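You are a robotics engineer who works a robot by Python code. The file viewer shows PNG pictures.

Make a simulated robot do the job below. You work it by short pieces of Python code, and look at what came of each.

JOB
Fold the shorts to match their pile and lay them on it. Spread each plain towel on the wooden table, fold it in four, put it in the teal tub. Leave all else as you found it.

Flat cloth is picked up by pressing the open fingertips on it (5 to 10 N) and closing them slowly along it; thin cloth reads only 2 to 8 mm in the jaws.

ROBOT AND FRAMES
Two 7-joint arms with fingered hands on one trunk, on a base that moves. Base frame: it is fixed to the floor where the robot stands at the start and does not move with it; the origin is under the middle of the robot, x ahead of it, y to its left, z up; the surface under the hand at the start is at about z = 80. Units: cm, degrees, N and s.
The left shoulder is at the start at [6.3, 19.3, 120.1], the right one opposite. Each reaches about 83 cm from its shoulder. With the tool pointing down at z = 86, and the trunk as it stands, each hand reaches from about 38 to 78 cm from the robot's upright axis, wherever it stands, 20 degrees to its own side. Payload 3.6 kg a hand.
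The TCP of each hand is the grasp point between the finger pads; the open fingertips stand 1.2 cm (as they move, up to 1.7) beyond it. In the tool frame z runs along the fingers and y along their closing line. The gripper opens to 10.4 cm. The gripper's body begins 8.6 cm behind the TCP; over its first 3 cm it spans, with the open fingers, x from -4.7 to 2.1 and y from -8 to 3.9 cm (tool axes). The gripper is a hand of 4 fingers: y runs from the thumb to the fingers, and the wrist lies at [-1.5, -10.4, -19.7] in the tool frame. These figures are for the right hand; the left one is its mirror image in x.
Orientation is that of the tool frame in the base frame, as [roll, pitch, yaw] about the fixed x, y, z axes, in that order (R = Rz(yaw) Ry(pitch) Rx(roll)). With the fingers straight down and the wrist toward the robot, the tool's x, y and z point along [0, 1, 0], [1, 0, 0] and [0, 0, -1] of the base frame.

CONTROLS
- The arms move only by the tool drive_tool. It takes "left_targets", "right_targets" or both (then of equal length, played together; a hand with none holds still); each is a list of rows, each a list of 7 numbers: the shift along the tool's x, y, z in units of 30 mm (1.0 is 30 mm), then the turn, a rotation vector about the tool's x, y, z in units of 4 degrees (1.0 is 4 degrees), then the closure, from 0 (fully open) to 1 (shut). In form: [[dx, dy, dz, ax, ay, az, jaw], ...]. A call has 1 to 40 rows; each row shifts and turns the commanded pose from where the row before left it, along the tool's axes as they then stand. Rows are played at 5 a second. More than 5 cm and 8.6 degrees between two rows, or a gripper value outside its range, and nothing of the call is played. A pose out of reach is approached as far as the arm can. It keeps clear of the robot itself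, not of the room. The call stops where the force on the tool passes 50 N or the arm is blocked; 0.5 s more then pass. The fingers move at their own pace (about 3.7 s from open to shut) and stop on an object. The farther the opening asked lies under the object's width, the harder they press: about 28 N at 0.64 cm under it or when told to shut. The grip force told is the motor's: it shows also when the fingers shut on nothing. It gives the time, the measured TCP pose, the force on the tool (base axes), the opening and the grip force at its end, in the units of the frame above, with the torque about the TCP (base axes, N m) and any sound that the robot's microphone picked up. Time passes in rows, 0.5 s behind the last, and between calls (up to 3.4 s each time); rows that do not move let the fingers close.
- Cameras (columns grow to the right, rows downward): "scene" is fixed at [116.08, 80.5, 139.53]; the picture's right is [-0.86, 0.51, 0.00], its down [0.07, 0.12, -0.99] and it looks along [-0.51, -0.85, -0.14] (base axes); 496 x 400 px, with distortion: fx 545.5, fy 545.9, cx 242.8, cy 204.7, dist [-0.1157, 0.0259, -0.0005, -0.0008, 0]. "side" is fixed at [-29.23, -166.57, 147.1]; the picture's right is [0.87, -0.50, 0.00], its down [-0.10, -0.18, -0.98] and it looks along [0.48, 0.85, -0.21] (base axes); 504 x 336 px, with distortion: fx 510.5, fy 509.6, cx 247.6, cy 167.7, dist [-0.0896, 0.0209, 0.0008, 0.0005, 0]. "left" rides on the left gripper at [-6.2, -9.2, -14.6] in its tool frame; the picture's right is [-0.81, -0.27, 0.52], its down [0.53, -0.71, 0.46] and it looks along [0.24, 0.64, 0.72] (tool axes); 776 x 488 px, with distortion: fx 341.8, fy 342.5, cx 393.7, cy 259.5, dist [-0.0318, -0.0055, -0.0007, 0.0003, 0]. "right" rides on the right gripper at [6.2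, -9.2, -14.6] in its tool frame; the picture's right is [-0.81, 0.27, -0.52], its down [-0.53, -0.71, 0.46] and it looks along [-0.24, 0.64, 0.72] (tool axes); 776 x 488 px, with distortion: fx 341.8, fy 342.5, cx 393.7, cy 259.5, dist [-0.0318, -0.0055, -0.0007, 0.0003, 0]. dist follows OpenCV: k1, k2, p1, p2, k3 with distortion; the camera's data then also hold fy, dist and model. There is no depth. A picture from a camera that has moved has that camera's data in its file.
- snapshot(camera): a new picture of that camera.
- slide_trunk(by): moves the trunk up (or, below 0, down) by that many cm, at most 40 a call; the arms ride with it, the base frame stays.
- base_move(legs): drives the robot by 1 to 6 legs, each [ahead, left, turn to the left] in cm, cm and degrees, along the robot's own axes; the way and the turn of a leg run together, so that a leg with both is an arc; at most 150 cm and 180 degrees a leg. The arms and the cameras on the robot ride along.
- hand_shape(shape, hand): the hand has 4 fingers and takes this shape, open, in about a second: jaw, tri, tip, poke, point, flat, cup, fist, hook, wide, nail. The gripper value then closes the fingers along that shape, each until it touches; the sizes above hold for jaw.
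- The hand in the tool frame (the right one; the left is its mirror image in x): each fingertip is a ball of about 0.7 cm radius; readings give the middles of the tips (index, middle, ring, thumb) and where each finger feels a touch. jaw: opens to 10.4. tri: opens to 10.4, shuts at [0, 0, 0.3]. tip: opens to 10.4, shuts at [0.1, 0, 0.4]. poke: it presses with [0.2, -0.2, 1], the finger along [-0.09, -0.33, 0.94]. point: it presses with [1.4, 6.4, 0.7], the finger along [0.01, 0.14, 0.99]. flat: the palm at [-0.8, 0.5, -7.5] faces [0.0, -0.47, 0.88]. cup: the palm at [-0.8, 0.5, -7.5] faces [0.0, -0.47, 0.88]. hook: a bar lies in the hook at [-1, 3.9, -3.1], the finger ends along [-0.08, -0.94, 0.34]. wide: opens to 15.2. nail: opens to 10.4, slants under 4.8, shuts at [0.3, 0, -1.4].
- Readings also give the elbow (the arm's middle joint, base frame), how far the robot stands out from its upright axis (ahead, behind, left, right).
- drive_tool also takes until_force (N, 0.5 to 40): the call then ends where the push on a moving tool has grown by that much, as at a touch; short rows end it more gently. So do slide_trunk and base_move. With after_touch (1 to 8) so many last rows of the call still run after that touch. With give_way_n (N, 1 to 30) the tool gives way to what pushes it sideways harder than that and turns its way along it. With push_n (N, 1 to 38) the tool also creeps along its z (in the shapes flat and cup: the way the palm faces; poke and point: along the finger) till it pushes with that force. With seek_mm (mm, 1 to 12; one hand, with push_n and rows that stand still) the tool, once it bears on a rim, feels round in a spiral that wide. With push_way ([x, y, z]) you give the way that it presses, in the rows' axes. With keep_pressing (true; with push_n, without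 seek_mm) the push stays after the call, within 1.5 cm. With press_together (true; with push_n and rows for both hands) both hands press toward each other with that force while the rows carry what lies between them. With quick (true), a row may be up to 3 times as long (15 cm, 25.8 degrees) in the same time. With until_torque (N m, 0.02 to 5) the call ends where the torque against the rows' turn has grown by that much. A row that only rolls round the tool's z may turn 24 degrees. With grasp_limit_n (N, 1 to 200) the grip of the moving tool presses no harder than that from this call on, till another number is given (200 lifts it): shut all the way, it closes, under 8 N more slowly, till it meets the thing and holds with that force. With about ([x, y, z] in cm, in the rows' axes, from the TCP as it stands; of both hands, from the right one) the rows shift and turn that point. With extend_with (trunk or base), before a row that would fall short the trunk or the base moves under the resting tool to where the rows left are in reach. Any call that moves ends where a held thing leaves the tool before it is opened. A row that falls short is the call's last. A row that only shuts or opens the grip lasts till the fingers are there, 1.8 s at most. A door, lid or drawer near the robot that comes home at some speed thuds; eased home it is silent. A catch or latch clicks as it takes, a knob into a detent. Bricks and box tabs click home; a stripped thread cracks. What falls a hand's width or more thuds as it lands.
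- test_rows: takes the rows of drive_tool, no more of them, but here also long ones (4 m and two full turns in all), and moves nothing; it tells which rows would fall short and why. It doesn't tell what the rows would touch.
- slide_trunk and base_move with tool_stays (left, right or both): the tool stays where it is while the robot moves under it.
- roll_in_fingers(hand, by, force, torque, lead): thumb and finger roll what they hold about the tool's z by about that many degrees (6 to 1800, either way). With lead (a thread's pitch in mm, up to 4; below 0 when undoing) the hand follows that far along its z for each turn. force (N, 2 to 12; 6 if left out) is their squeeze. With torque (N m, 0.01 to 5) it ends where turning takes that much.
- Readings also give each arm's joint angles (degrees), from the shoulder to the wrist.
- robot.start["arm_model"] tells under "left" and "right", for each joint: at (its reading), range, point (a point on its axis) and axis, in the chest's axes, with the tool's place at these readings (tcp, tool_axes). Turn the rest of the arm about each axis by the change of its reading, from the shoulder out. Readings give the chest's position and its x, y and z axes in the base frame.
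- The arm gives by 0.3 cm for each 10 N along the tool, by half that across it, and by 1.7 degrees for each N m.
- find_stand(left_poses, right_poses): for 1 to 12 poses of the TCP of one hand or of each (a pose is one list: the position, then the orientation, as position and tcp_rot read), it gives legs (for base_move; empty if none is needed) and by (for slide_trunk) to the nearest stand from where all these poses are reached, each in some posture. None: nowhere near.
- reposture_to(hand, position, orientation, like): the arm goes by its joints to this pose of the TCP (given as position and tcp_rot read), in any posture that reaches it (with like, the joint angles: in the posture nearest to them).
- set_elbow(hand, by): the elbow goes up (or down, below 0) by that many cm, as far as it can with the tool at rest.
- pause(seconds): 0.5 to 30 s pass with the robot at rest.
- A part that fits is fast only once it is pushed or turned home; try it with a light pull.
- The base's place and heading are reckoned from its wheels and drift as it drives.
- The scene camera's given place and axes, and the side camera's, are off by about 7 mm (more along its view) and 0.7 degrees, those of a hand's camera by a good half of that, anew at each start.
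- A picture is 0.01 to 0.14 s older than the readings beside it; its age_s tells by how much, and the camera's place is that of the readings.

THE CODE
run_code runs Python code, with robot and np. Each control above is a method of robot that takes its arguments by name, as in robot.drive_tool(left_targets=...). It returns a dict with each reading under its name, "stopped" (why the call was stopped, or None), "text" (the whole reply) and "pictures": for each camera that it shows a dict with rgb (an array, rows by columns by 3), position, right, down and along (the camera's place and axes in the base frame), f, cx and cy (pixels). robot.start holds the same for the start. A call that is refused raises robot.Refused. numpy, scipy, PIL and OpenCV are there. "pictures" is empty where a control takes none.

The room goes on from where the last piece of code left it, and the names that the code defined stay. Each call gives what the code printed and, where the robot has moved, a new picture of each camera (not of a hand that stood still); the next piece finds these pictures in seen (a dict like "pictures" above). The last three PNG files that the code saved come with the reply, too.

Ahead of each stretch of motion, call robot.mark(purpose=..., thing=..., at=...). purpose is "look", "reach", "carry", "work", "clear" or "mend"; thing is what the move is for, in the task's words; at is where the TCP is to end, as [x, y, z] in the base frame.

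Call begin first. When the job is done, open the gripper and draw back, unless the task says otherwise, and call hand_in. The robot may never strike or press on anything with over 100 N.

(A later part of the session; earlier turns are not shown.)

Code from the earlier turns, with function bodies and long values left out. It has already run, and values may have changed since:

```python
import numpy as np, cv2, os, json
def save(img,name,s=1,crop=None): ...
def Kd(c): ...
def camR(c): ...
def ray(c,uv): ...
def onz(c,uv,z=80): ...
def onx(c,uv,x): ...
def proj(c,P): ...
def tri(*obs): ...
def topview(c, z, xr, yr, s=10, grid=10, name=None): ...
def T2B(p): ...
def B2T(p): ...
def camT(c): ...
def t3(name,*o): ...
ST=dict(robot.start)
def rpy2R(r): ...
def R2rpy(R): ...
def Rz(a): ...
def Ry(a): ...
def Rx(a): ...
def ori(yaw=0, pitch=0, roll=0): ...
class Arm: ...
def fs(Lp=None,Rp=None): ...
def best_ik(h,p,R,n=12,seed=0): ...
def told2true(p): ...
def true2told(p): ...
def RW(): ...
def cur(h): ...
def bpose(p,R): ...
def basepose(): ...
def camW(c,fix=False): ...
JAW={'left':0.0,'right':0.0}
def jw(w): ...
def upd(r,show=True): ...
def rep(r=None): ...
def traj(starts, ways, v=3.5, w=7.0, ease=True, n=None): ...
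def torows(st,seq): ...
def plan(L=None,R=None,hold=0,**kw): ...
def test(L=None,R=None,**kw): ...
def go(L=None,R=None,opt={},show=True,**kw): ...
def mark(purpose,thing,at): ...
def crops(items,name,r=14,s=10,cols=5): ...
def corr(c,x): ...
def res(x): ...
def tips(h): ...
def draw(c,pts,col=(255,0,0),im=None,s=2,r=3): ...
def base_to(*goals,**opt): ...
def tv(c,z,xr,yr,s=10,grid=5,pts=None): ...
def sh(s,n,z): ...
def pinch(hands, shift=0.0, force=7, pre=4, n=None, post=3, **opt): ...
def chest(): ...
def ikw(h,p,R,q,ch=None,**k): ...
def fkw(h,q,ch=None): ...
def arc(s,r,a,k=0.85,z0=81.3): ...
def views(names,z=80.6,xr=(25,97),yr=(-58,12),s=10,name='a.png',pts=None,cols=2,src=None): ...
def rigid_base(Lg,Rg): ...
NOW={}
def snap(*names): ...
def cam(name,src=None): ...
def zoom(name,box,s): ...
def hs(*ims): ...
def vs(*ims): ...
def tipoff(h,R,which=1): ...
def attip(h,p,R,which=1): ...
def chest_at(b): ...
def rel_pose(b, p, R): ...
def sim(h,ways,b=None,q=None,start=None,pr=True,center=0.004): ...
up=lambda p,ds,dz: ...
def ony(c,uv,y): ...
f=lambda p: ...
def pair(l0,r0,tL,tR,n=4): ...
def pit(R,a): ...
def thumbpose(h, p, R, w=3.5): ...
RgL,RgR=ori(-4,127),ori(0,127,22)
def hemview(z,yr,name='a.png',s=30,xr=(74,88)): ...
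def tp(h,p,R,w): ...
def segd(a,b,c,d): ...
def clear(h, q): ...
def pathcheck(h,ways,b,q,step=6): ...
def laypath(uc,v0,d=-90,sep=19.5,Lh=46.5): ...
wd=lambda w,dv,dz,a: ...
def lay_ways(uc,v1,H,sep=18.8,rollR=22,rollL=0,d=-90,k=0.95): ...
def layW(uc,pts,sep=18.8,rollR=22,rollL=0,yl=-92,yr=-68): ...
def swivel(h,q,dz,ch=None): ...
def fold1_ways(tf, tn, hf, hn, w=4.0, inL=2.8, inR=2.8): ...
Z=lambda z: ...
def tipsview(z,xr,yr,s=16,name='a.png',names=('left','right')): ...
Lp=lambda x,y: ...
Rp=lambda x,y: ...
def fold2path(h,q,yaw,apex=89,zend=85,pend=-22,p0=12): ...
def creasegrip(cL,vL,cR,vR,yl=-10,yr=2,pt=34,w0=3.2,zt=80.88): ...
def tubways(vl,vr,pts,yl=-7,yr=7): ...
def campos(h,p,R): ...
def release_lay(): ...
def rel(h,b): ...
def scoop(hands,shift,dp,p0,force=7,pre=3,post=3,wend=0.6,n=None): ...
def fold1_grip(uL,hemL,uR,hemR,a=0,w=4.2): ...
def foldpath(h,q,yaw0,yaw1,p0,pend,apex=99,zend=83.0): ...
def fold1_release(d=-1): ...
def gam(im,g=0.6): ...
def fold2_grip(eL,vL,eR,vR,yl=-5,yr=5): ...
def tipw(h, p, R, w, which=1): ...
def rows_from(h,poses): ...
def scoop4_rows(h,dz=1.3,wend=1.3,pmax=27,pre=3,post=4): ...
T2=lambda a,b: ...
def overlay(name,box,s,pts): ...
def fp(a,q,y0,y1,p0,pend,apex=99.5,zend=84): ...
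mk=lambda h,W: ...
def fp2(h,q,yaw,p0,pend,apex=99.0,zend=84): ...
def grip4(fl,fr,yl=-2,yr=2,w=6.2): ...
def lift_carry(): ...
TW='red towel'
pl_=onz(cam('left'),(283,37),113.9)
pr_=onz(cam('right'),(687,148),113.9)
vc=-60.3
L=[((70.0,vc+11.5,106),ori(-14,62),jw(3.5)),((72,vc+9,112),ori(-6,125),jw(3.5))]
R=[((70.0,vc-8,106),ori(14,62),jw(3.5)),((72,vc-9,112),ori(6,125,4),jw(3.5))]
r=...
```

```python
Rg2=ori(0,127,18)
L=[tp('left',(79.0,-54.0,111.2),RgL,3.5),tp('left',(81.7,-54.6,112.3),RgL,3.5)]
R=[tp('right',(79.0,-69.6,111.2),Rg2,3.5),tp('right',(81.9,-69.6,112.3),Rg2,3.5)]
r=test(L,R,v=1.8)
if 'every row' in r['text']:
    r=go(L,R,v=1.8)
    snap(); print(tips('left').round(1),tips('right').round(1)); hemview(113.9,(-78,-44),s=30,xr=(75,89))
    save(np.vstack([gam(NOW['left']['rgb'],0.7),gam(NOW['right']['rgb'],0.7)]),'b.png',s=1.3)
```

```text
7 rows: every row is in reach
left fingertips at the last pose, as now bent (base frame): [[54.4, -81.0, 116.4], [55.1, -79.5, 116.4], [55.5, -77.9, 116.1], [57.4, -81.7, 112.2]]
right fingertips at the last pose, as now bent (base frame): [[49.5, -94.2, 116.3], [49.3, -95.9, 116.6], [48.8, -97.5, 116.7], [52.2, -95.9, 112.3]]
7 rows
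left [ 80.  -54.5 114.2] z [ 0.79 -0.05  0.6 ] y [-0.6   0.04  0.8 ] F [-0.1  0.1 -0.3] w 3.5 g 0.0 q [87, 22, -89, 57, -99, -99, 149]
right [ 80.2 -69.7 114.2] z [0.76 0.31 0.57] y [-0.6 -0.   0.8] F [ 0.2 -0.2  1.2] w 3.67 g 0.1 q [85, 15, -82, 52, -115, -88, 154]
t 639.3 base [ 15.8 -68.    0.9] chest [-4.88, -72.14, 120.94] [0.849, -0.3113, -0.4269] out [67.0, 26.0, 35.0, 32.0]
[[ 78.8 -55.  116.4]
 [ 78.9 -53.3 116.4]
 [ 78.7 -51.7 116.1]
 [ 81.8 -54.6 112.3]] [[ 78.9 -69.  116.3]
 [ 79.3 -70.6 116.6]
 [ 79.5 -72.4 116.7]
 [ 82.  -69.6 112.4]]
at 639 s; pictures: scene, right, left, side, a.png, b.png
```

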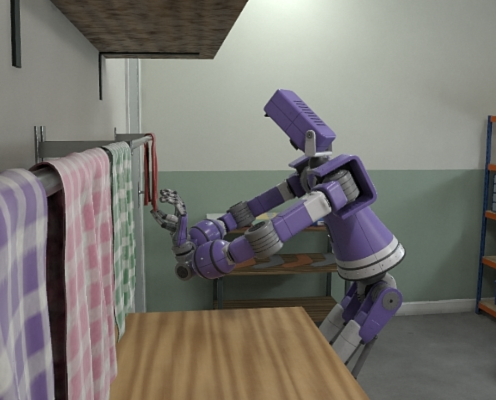

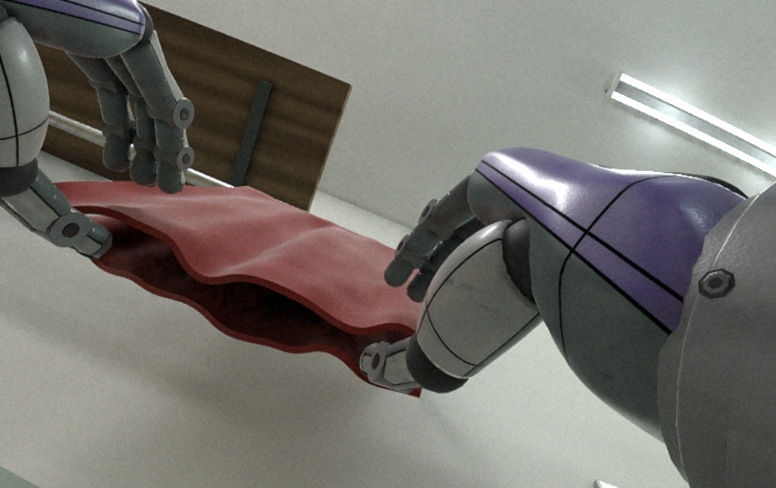

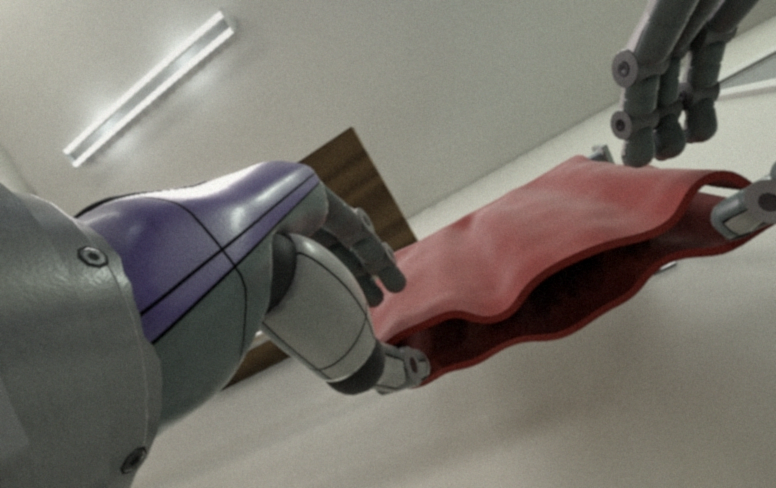

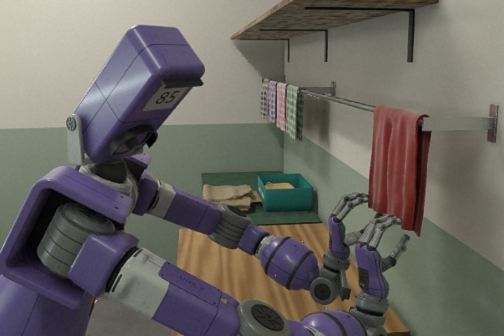

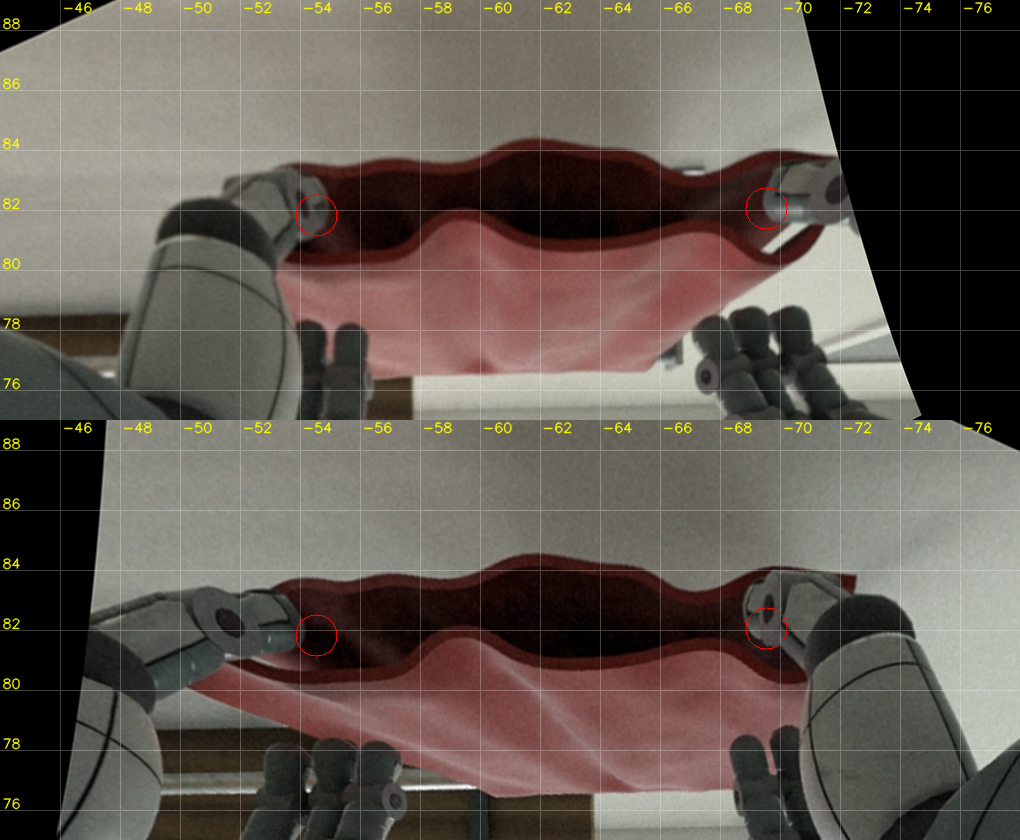

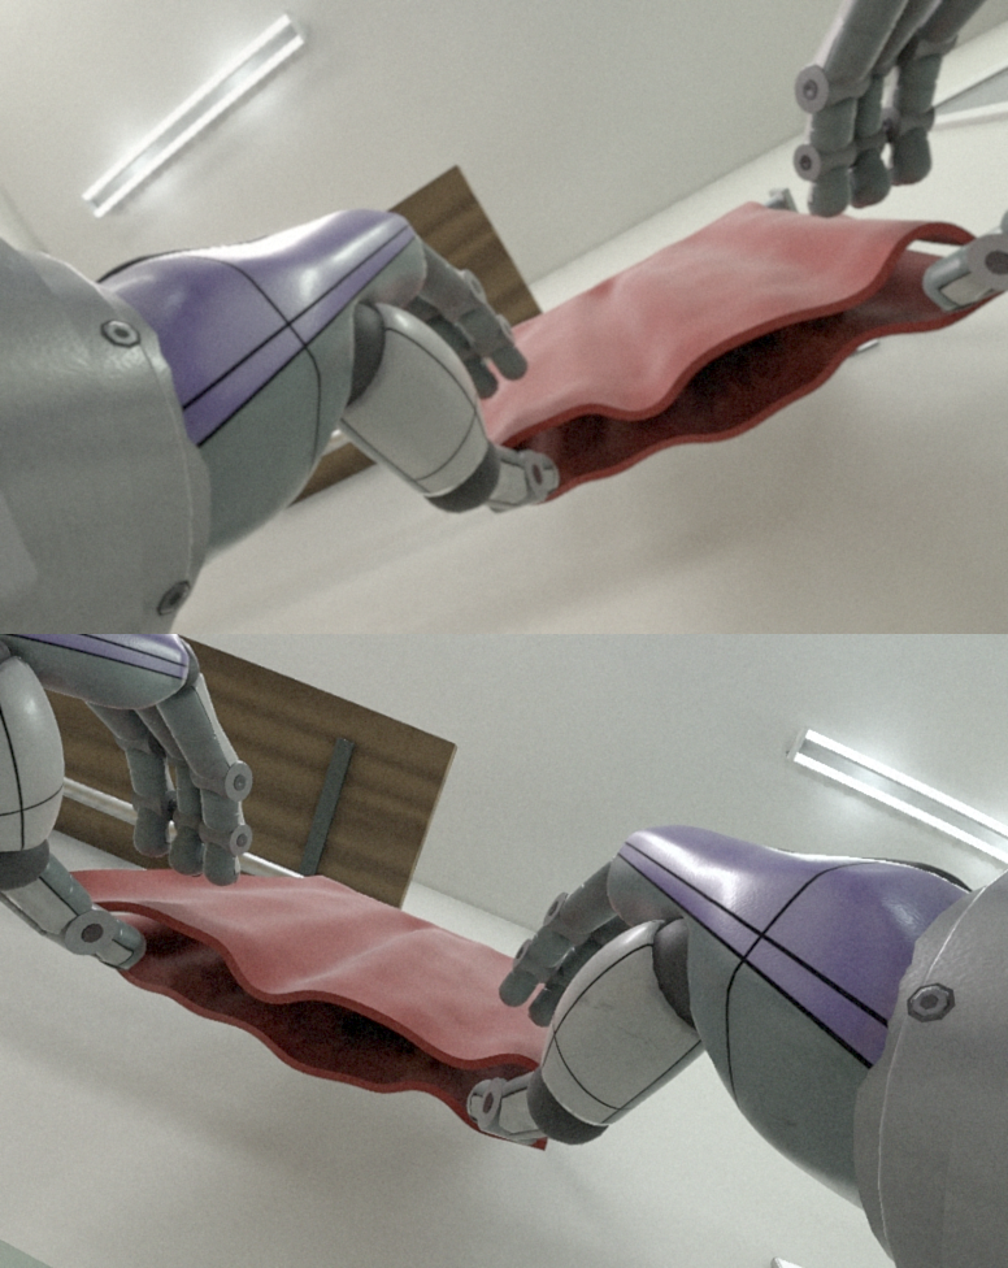

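```python
L=[tp('left',(82.1,-54.5,114.0),RgL,3.5),tp('left',(82.9,-54.0,116.5),RgL,3.5),tp('left',(82.8,-52.8,116.8),RgL,3.5)]
R=[tp('right',(82.3,-69.5,114.0),Rg2,3.5),tp('right',(83.0,-69.2,116.5),Rg2,3.5),tp('right',(82.9,-69.0,116.8),Rg2,3.5)]
r=test(L,R,v=1.1)
if 'every row' in r['text']:
    r=go(L,R,v=1.1)
    snap(); save(np.vstack([gam(NOW['left']['rgb'],0.7),gam(NOW['right']['rgb'],0.7)]),'b.png',s=1.3)
    hemview(114.3,(-78,-44),s=30,xr=(75,89))
```

```text
7 rows: every row is in reach
left fingertips at the last pose, as now bent (base frame): [[56.1, -79.8, 120.9], [56.8, -78.2, 120.9], [57.2, -76.6, 120.6], [59.0, -80.5, 116.7]]
right fingertips at the last pose, as now bent (base frame): [[50.6, -94.0, 120.8], [50.4, -95.6, 121.1], [49.9, -97.3, 121.2], [53.3, -95.6, 116.7]]
7 rows
left [ 81.1 -52.6 118.6] z [ 0.8  -0.06  0.6 ] y [-0.6   0.04  0.8 ] F [ 0.1  0.  -0.3] w 3.5 g 0.0 q [90, 27, -87, 62, -97, -94, 149]
right [ 81.2 -69.1 118.7] z [0.76 0.3  0.57] y [-0.6  0.   0.8] F [0.2 0.2 1. ] w 3.67 g 0.1 q [89, 16, -80, 56, -114, -82, 152]
t 641.1 base [ 15.8 -68.    0.9] chest [-4.88, -72.14, 120.94] [0.849, -0.3113, -0.4269] out [68.0, 26.0, 37.0, 33.0]
at 642 s; pictures: scene, right, left, side, b.png, a.png
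```

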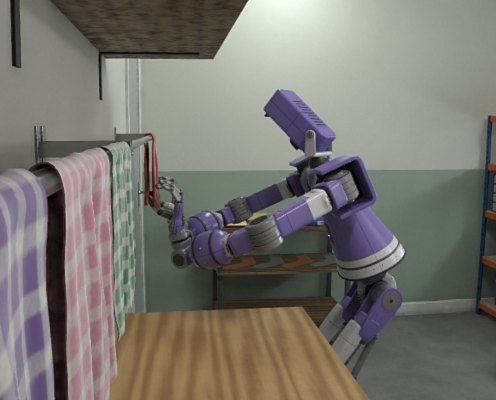

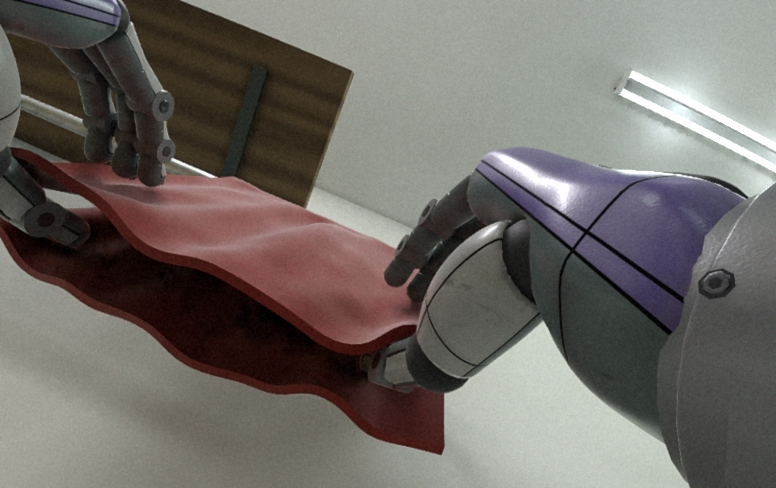

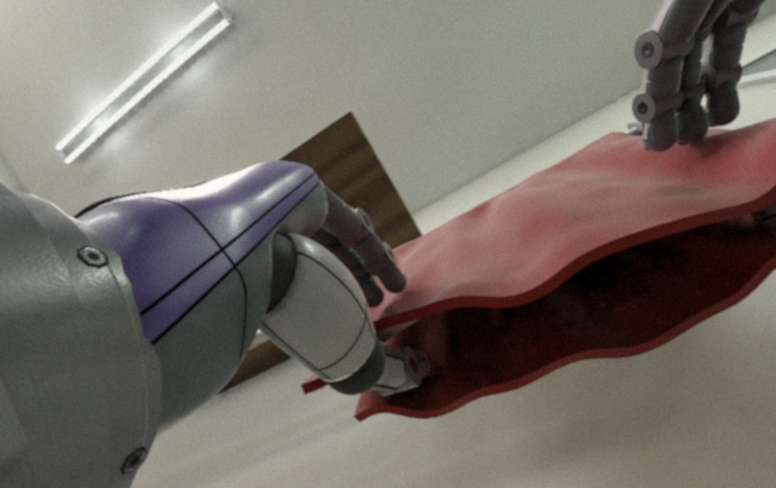

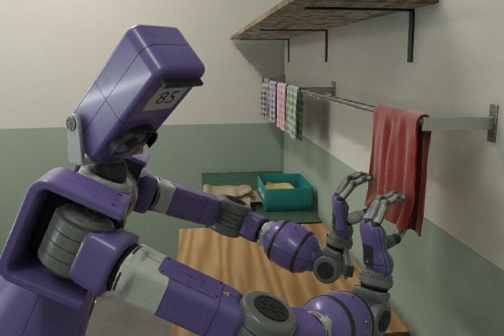

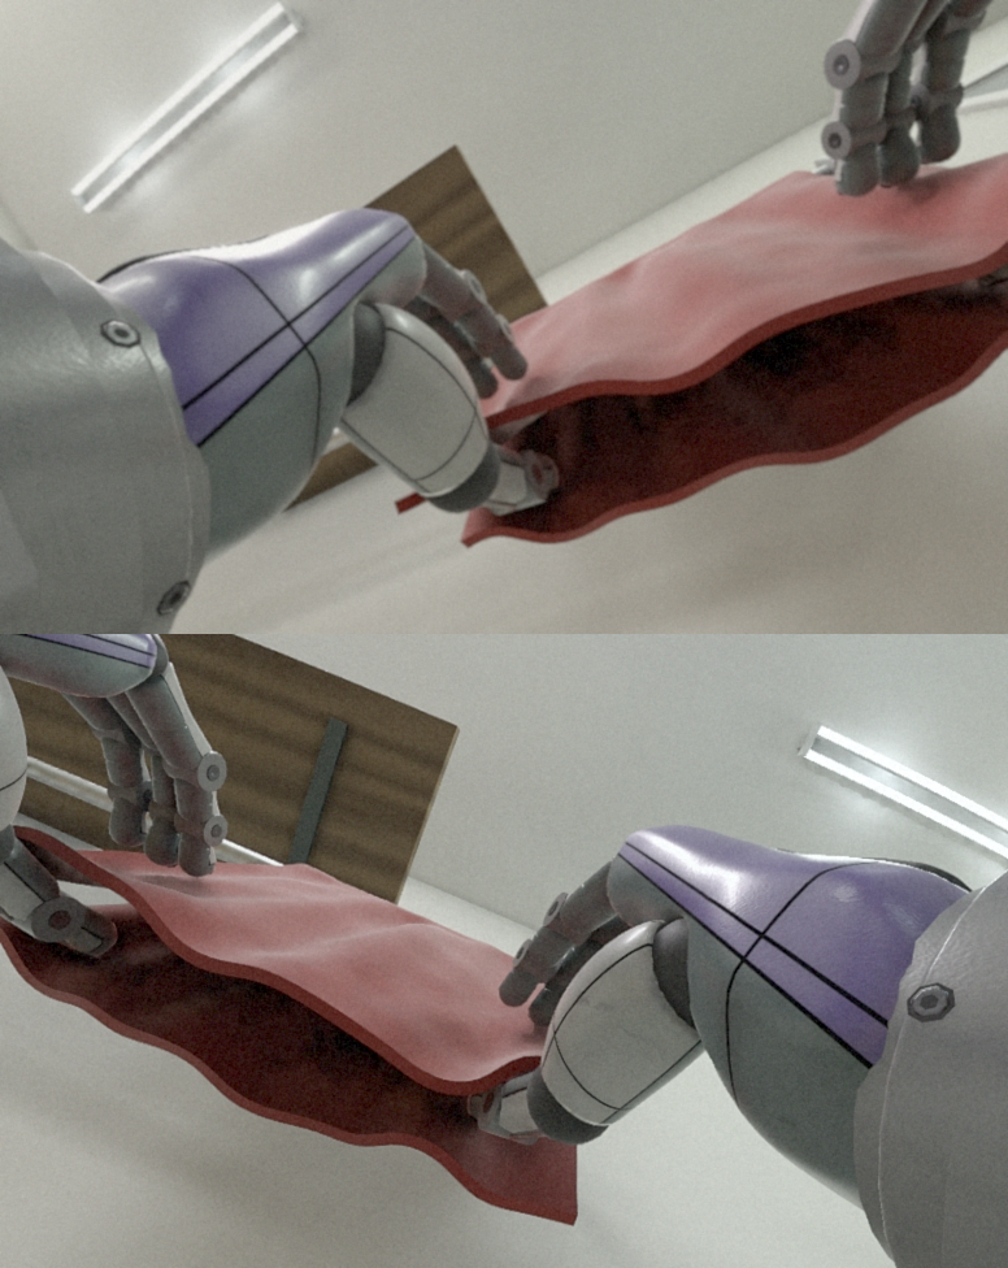

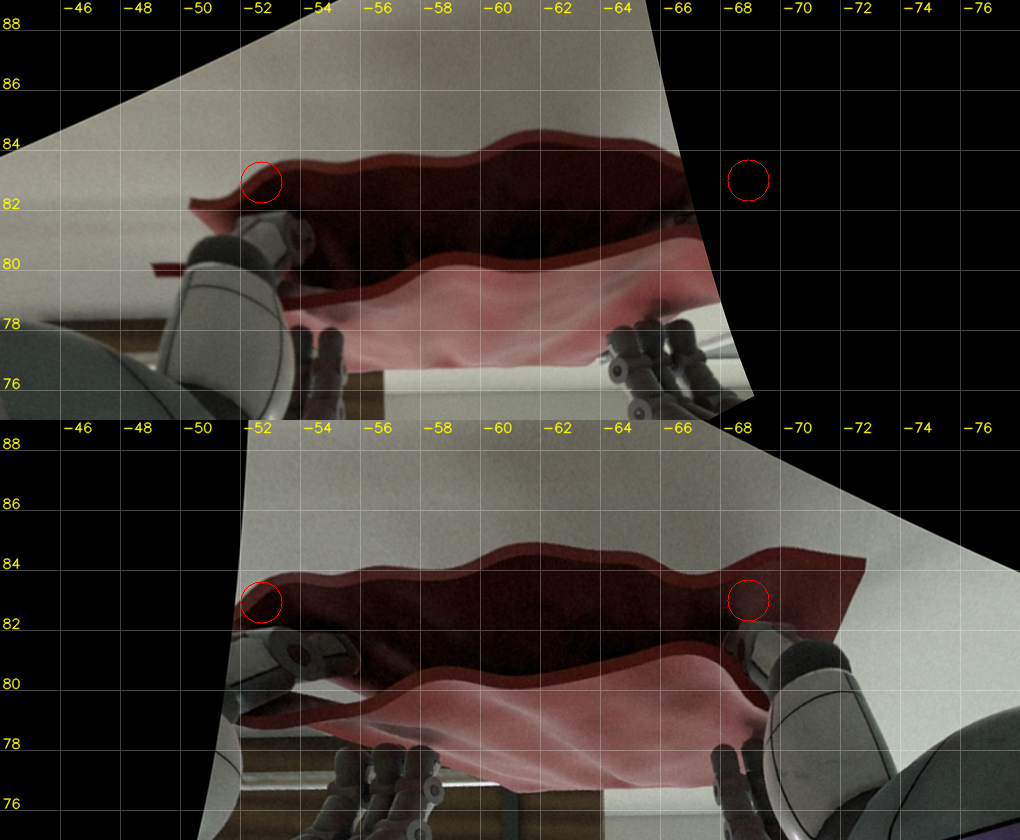

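```python
L=[tp('left',(82.1,-52.7,116.8),RgL,0)]; R=[tp('right',(82.3,-69.0,116.8),Rg2,0)]
r=test(L,R,n=7,ease=False,hold=3)
if 'every row' in r['text']:
    r=go(L,R,n=7,ease=False,hold=3)
    snap(); save(np.vstack([gam(NOW['left']['rgb'],0.7),gam(NOW['right']['rgb'],0.7)]),'b.png',s=1.3)
```

```text
10 rows: every row is in reach
left fingertips at the last pose, as now bent (base frame): [[56.4, -79.9, 119.5], [57.1, -78.4, 119.5], [57.5, -76.8, 119.2], [59.3, -80.6, 115.3]]
right fingertips at the last pose, as now bent (base frame): [[51.0, -94.1, 119.3], [50.8, -95.8, 119.6], [50.3, -97.5, 119.7], [53.7, -95.8, 115.3]]
10 rows
left [ 81.5 -52.7 117.2] z [ 0.8  -0.06  0.6 ] y [-0.6   0.04  0.8 ] F [ 0.1  0.  -0.1] w 0.37 g 28.1 q [90, 25, -88, 58, -98, -95, 152]
right [ 81.7 -69.1 117.2] z [0.76 0.31 0.57] y [-0.6  0.   0.8] F [0.5 0.2 1.2] w 0.0 g 28.0 q [88, 15, -81, 51, -114, -84, 154]
t 644.7 base [ 15.8 -68.    0.9] chest [-4.88, -72.14, 120.94] [0.849, -0.3113, -0.4269] out [68.0, 26.0, 36.0, 31.0]
at 645 s; pictures: scene, right, left, side, b.png
```

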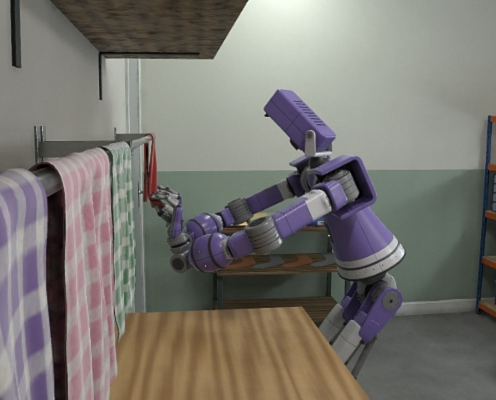

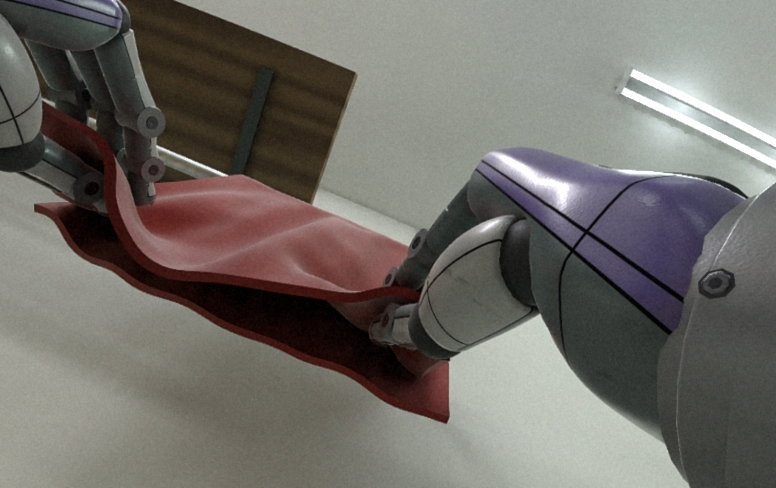

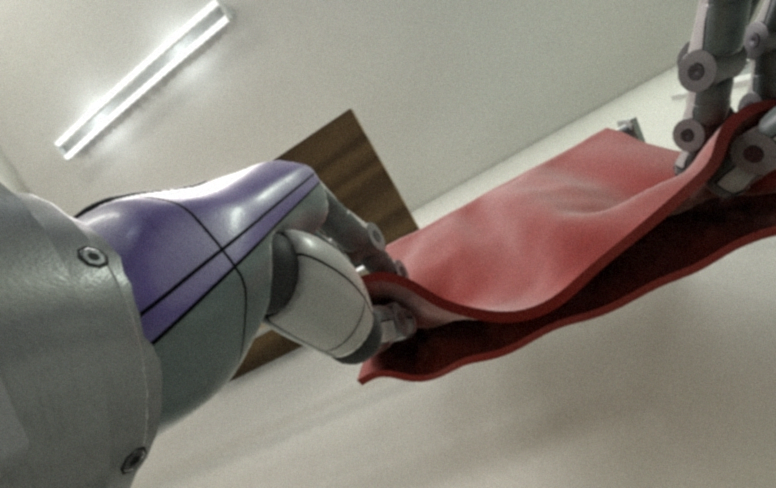

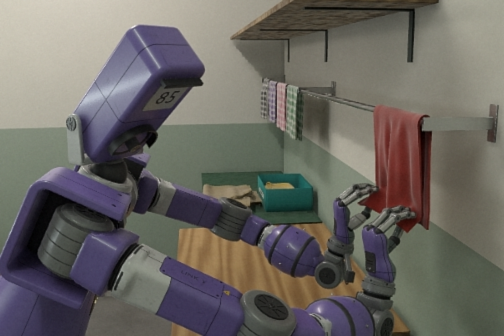

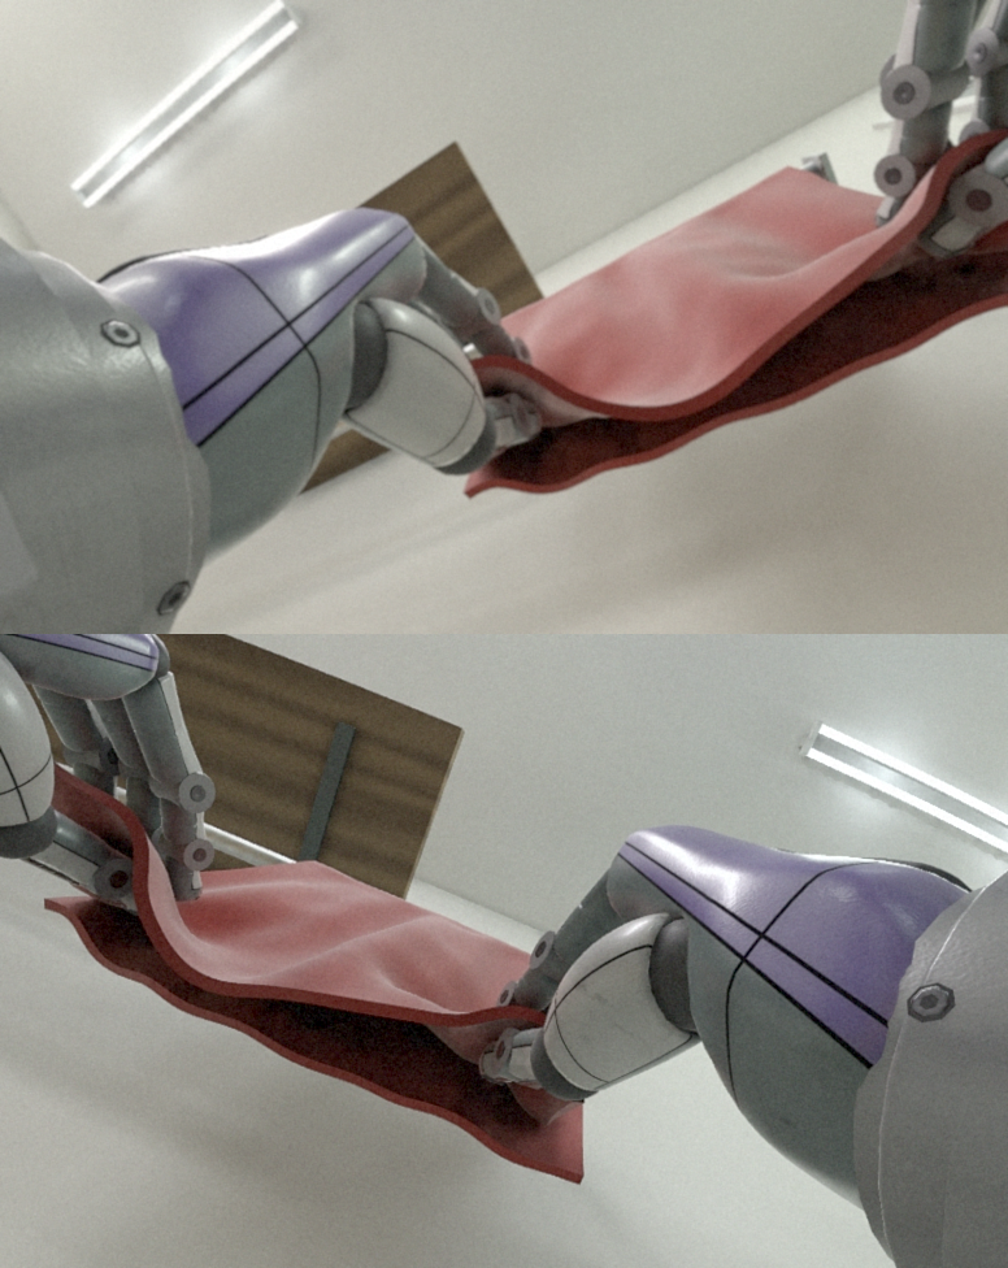

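```python
print(cur('left'),cur('right'),basepose(),JAW,TW)
```

```text
(array([ 81.51797736, -52.68077799, 117.24      ]), array([[ 7.32381971e-02, -5.97414907e-01,  7.98580989e-01],
       [ 9.97314477e-01,  4.38714084e-02, -5.86441220e-02],
       [ 5.55111512e-17,  8.00731371e-01,  5.99023599e-01]])) (array([ 81.68036581, -69.10344921, 117.21      ]), array([[-0.2490957 , -0.60111415,  0.75935046],
       [ 0.94949632,  0.00289793,  0.31376479],
       [-0.190809  ,  0.79915792,  0.57003381]])) (np.float64(15.836020371678174), np.float64(-68.02494385066422), 0.9000000000000008) {'left': 1.0, 'right': 1.0} red towel
at 645 s; pictures: none, as the robot has not moved
```

```python
snap()
save(np.hstack([NOW['left']['rgb'],NOW['right']['rgb']]),'a.png')
save(np.hstack([NOW['side']['rgb'],NOW['scene']['rgb'][:336]]),'b.png',s=1.6)
```

```text
at 645 s; pictures: a.png, b.png
```

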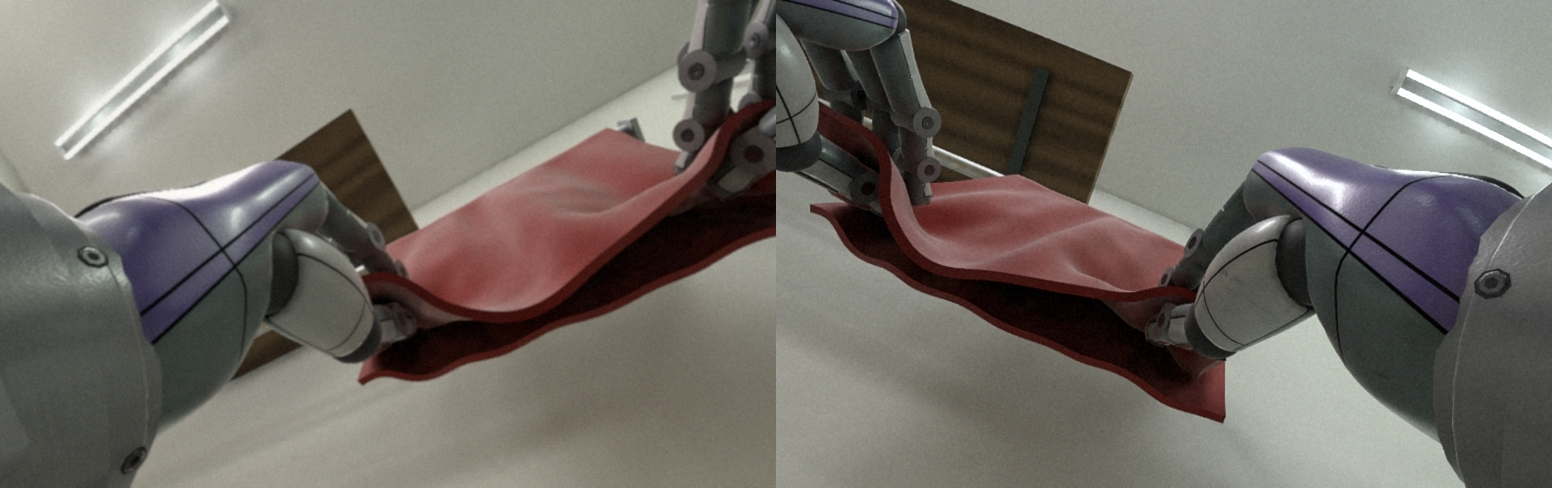

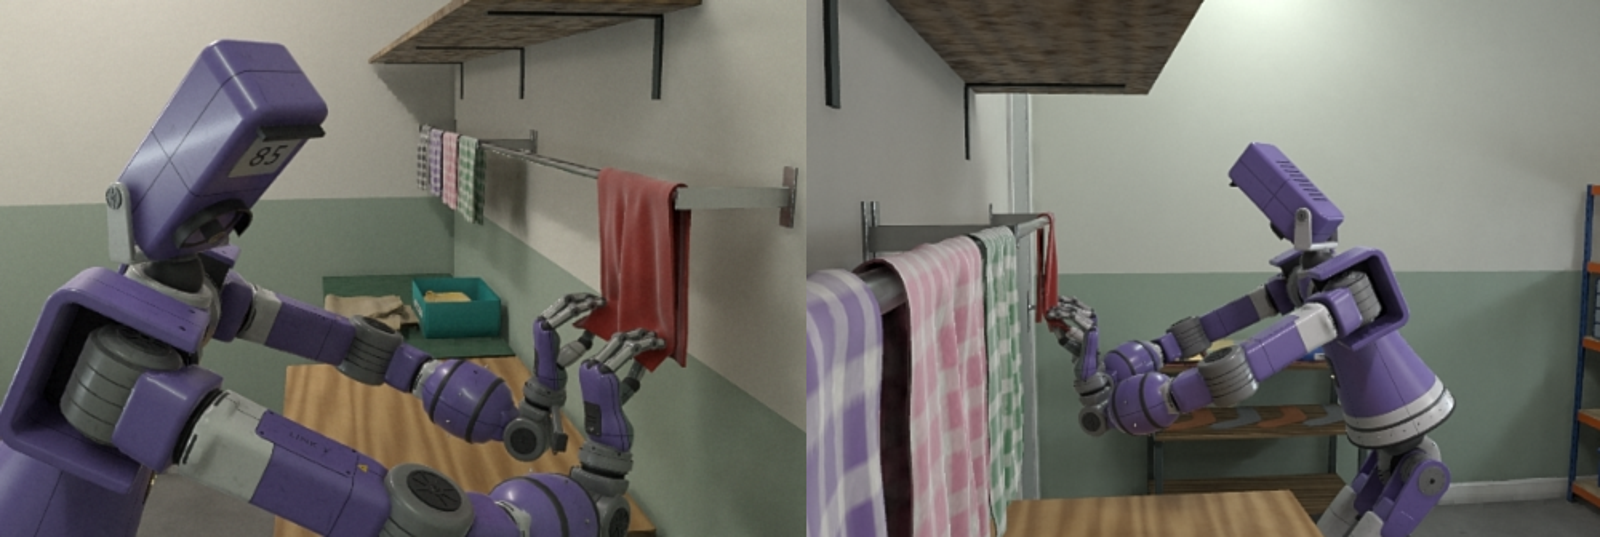

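```python
vc=-60.9
L=[((76.5,vc+8.6,120),ori(-4,115)),((70.7,vc+8.7,133),ori(-4,85))]
R=[((76.7,vc-8.6,120),ori(-1,115,20)),((70.7,vc-8.7,133),ori(0,85,22))]
r=test(L,R,v=2.2)
if 'every row' in r['text']:
    mark('carry',TW,L[-1][0])
    r=go(L,R,v=2.2); print(r['stopped'])
```

```text
11 rows: every row is in reach
left fingertips at the last pose, as now bent (base frame): [[47.8, -76.6, 133.8], [48.6, -74.6, 133.4], [48.9, -73.1, 133.3], [47.8, -75.8, 132.7]]
right fingertips at the last pose, as now bent (base frame): [[41.9, -91.2, 133.2], [42.0, -92.7, 133.3], [41.5, -94.6, 132.8], [41.8, -91.7, 132.0]]
11 rows
left [ 70.7 -52.2 133. ] z [ 0.99 -0.07 -0.09] y [ 0.09 -0.01  1.  ] F [ 0.1  0.1 -0.2] w 0.09 g 28.1 q [111, 60, -76, 134, -25, -68, 93]
right [ 70.6 -69.6 132.9] z [ 0.92  0.38 -0.08] y [ 0.08 -0.    1.  ] F [ 0.4 -0.1  0.5] w 0.0 g 27.9 q [100, 42, -65, 129, -27, -59, 89]
t 648.0 base [ 15.8 -68.    0.9] chest [-4.9, -72.13, 121.03] [0.8496, -0.3116, -0.4255] out [57.0, 26.0, 51.0, 45.0]
None
at 648 s; pictures: scene, right, left, side
```

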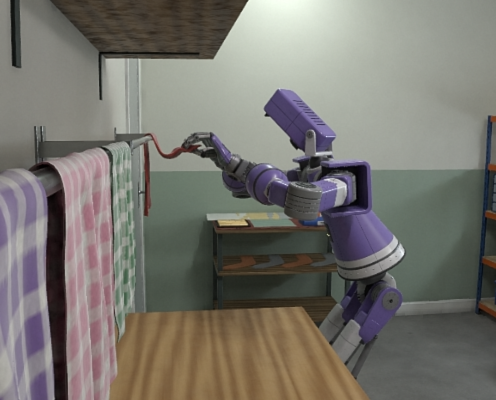

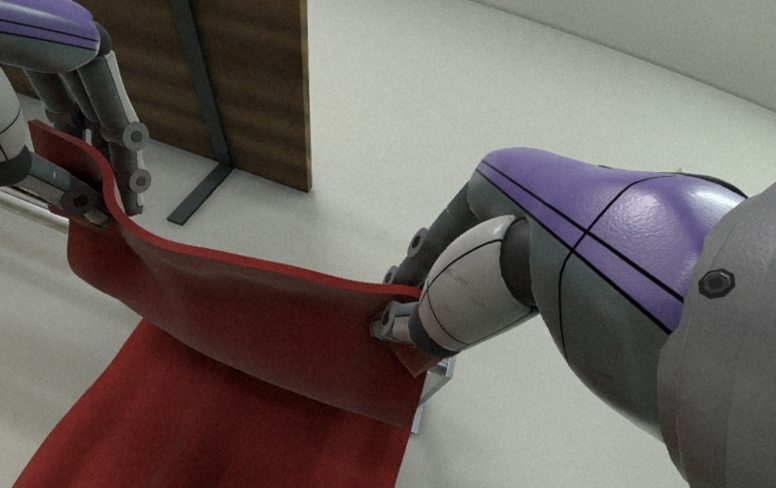

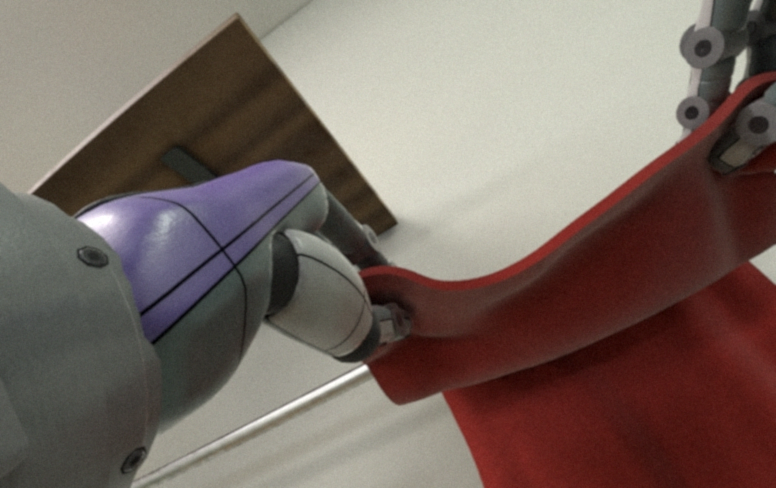

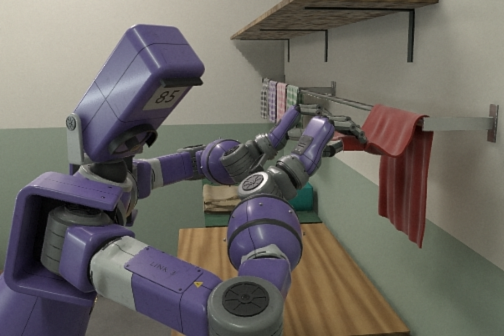

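```python
mark('carry',TW,(38.7,vc,133))
r=upd(robot.base_move(legs=[[-32,0,0]])); print(r['stopped'])
```

```text
left [ 39.1 -52.5 133. ] z [ 0.99 -0.07 -0.09] y [ 0.09 -0.01  1.  ] F [ 0.3  0.1 -0.5] w 0.09 g 28.3 q [111, 60, -76, 134, -25, -68, 93]
right [ 39.  -70.  132.9] z [ 0.92  0.37 -0.07] y [0.08 0.   1.  ] F [0.7 0.3 0.8] w 0.0 g 28.1 q [100, 42, -65, 129, -27, -59, 89]
t 650.9 base [-15.9 -68.    0.4] chest [-34.54, -61.15, 121.03] [0.8489, -0.3133, -0.4257] out [57.0, 26.0, 51.0, 45.0]
None
at 651 s; pictures: scene, right, left, side
```

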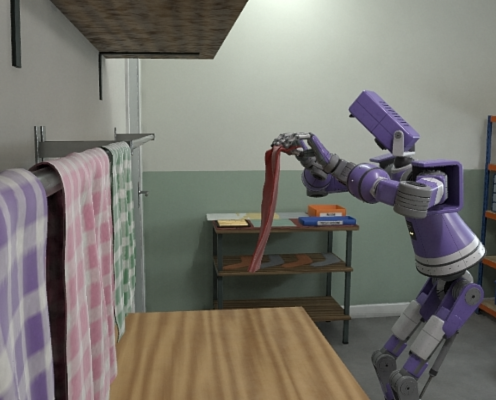

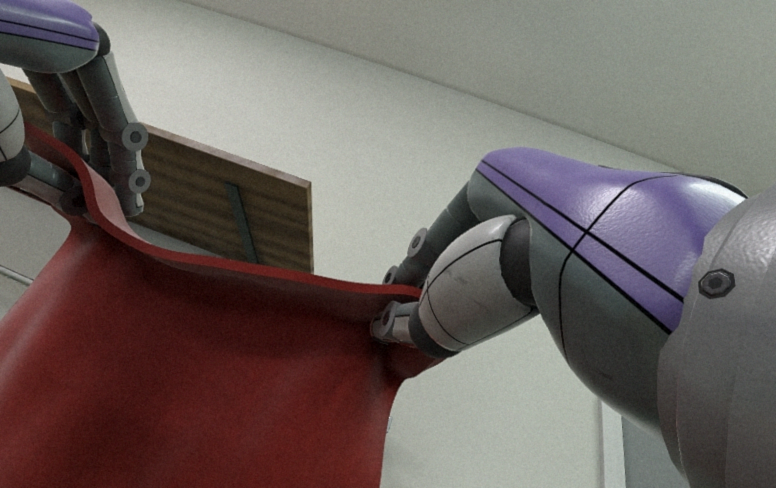

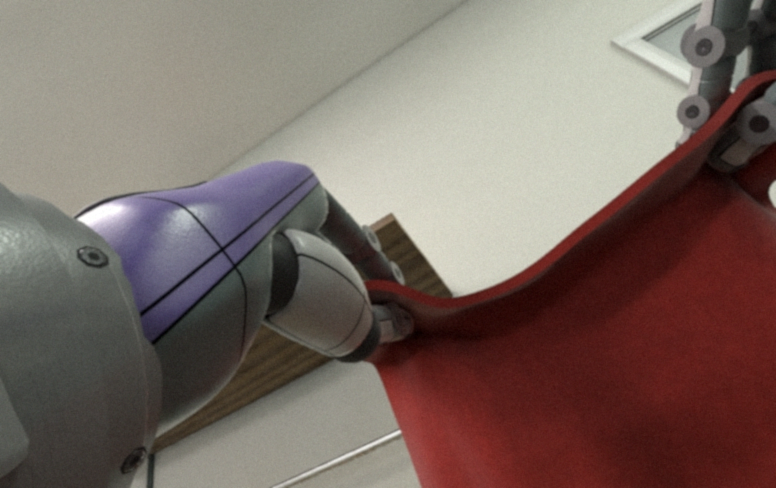

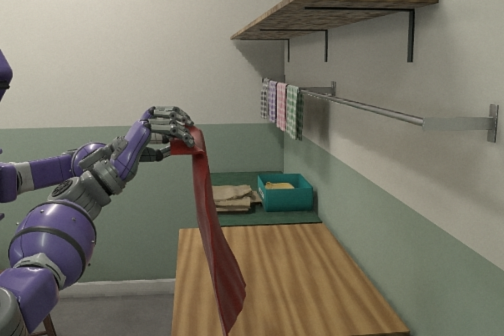

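```python
mark('carry',TW,(52,-12,133))
r=base_to((8,22,-45)); print(r['stopped'])
W=layW(56,[(-27,126,36),(-24,123,36),(-6,102.5,34)],sep=17.4,yl=-88)
Lw,Rw=pair(cur('left'),cur('right'),W['left'][0],W['right'][0],3)
L=Lw+W['left'][1:]; R=Rw+W['right'][1:]
r=test(L,R,v=2.4)
sim('left',L); sim('right',R)
```

```text
left [ 57.3  -6.9 133. ] z [ 0.65 -0.75 -0.09] y [ 0.06 -0.07  1.  ] F [-0.   0.1 -0.5] w 0.09 g 27.5 q [111, 60, -76, 134, -25, -68, 93]
right [ 44.9 -19.1 133. ] z [ 0.92 -0.39 -0.07] y [ 0.06 -0.06  1.  ] F [0.6 0.1 0.7] w 0.0 g 28.1 q [100, 42, -65, 129, -27, -59, 89]
t 659.9 base [  7.5  21.3 -44.4] chest [16.59, 11.23, 121.03] [0.3798, -0.8215, -0.4253] out [57.0, 26.0, 51.0, 45.0]
  > cut short: leg 1
None
25 rows: every row is in reach
left fingertips at the last pose, as now bent (base frame): [[57.7, -31.1, 102.7], [59.5, -31.2, 102.6], [61.1, -31.3, 102.6], [58.5, -30.2, 102.3]]
right fingertips at the last pose, as now bent (base frame): [[43.1, -24.6, 102.6], [41.8, -24.9, 102.0], [39.8, -24.7, 101.6], [42.6, -23.6, 101.9]]
  left [ 60. -13. 131.] q [119, 58, -79, 118, -2, -42, 86] err 0.0 elbow [ 56.  35. 122.]
  left [ 63. -20. 128.] q [138, 47, -101, 93, 38, -16, 64] err 0.0 elbow [ 56.  30. 129.]
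  left [ 65. -27. 126.] q [151, 15, -146, 50, 29, 31, 109] err 0.0 elbow [ 49.  17. 136.]
  left [ 65. -24. 123.] q [152, 24, -141, 63, 27, 25, 103] err 0.0 elbow [ 51.  21. 136.]
  left [ 65.  -6. 102.] q [133, 64, -128, 97, 15, 13, 75] err 0.0 elbow [ 55.  39. 123.]
  right [ 45. -22. 131.] q [104, 39, -63, 128, -8, -74, 83] err 0.0 elbow [  5. -28. 116.]
  right [ 46. -25. 128.] q [108, 34, -61, 122, 8, -86, 81] err 0.0 elbow [  7. -27. 118.]
  right [ 47. -27. 126.] q [111, 27, -58, 109, 20, -96, 79] err 0.0 elbow [ 11. -26. 120.]
  right [ 47. -24. 123.] q [109, 26, -61, 114, 17, -100, 84] err 0.0 elbow [ 12. -26. 118.]
  right [ 47.  -6. 102.] q [76, 4, -78, 120, -25, -114, 89] err 0.0 elbow [ 16. -14. 101.]
at 660 s; pictures: scene, right, left, side
```

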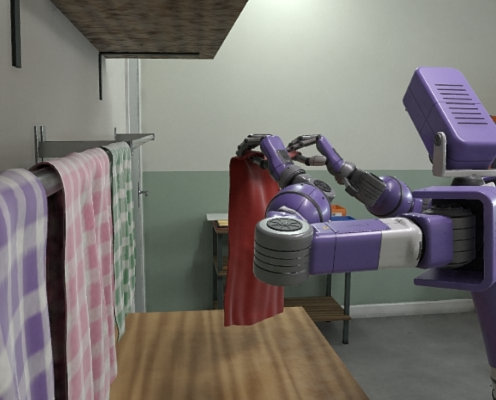

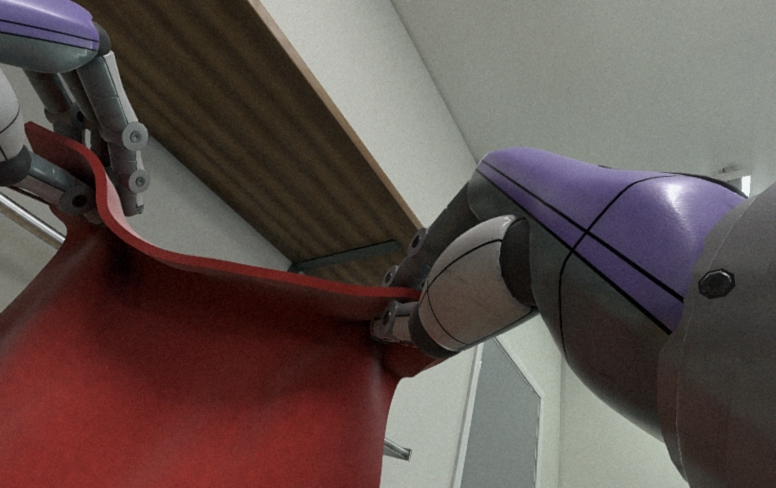

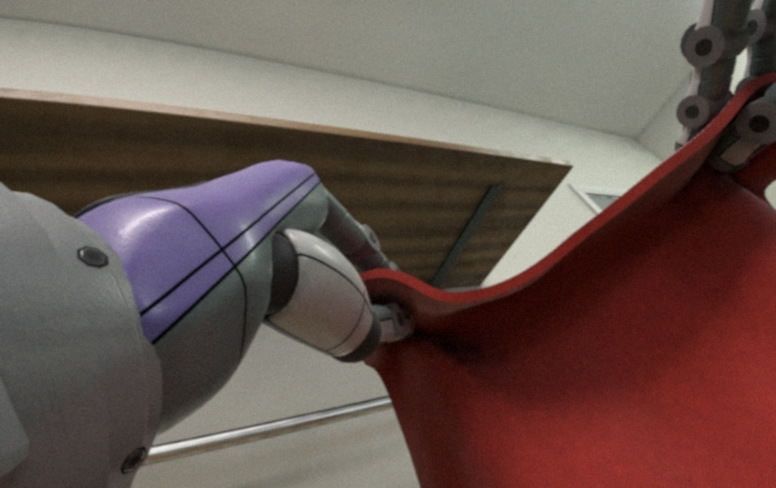

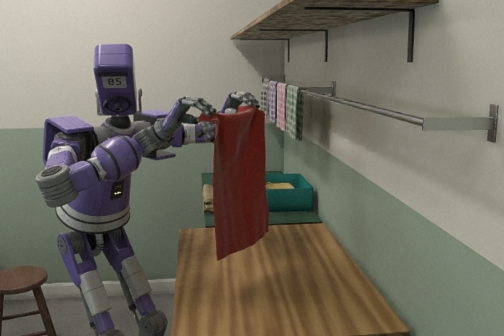

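```python
print(ST['text'])
snap('side','scene')
save(gam(zoom('side',(0,200,260,336),4),0.7),'a.png')
```

```text
t: 659.9
left_position: [51.38, -28.5, 133.0]
left_tcp_rot: [95.0, -0.1, 20.2]
left_ft_force: [0.0, 0.1, -0.5]
left_torque: [-0.01, -0.01, 0.0]
left_width: 0.09
left_gripper_force: 27.5
left_shape: jaw
left_fingertips: [[-0.6, 1.01, 0.36], [1.2, 0.42, 0.22], [2.77, 0.2, -0.08], [-0.09, -0.19, 0.09]]
left_joint angles: [111.0, 59.6, -76.0, 134.2, -25.2, -68.5, 92.8]
left_elbow: [65.6, 11.8, 119.5]
right_position: [35.45, -35.52, 132.95]
right_tcp_rot: [94.3, -1.7, 46.2]
right_ft_force: [0.6, -0.1, 0.7]
right_torque: [0.08, 0.07, -0.03]
right_width: 0.0
right_gripper_force: 28.1
right_shape: jaw
right_fingertips: [[0.57, 0.52, 0.57], [-0.9, 0.31, 0.59], [-2.8, -0.09, 0.02], [0.11, -0.68, 0.32]]
right_joint angles: [100.1, 41.7, -65.2, 128.8, -27.4, -58.9, 89.2]
right_elbow: [-6.9, -28.6, 114.9]
trunk travel left (down, up): [-43.3, 10.3]
robot x, y, heading: [14.8, 15.53, -65.2]
stands out: [57.0, 26.0, 51.0, 45.0]
chest position: [16.59, 11.23, 121.03]
chest axes: [[0.3798, -0.8215, -0.4253], [0.9077, 0.4196, 0.0001], [0.1784, -0.3861, 0.905]]
stops so far: 1
cut short: leg 1
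at 661 s; pictures: a.png
```

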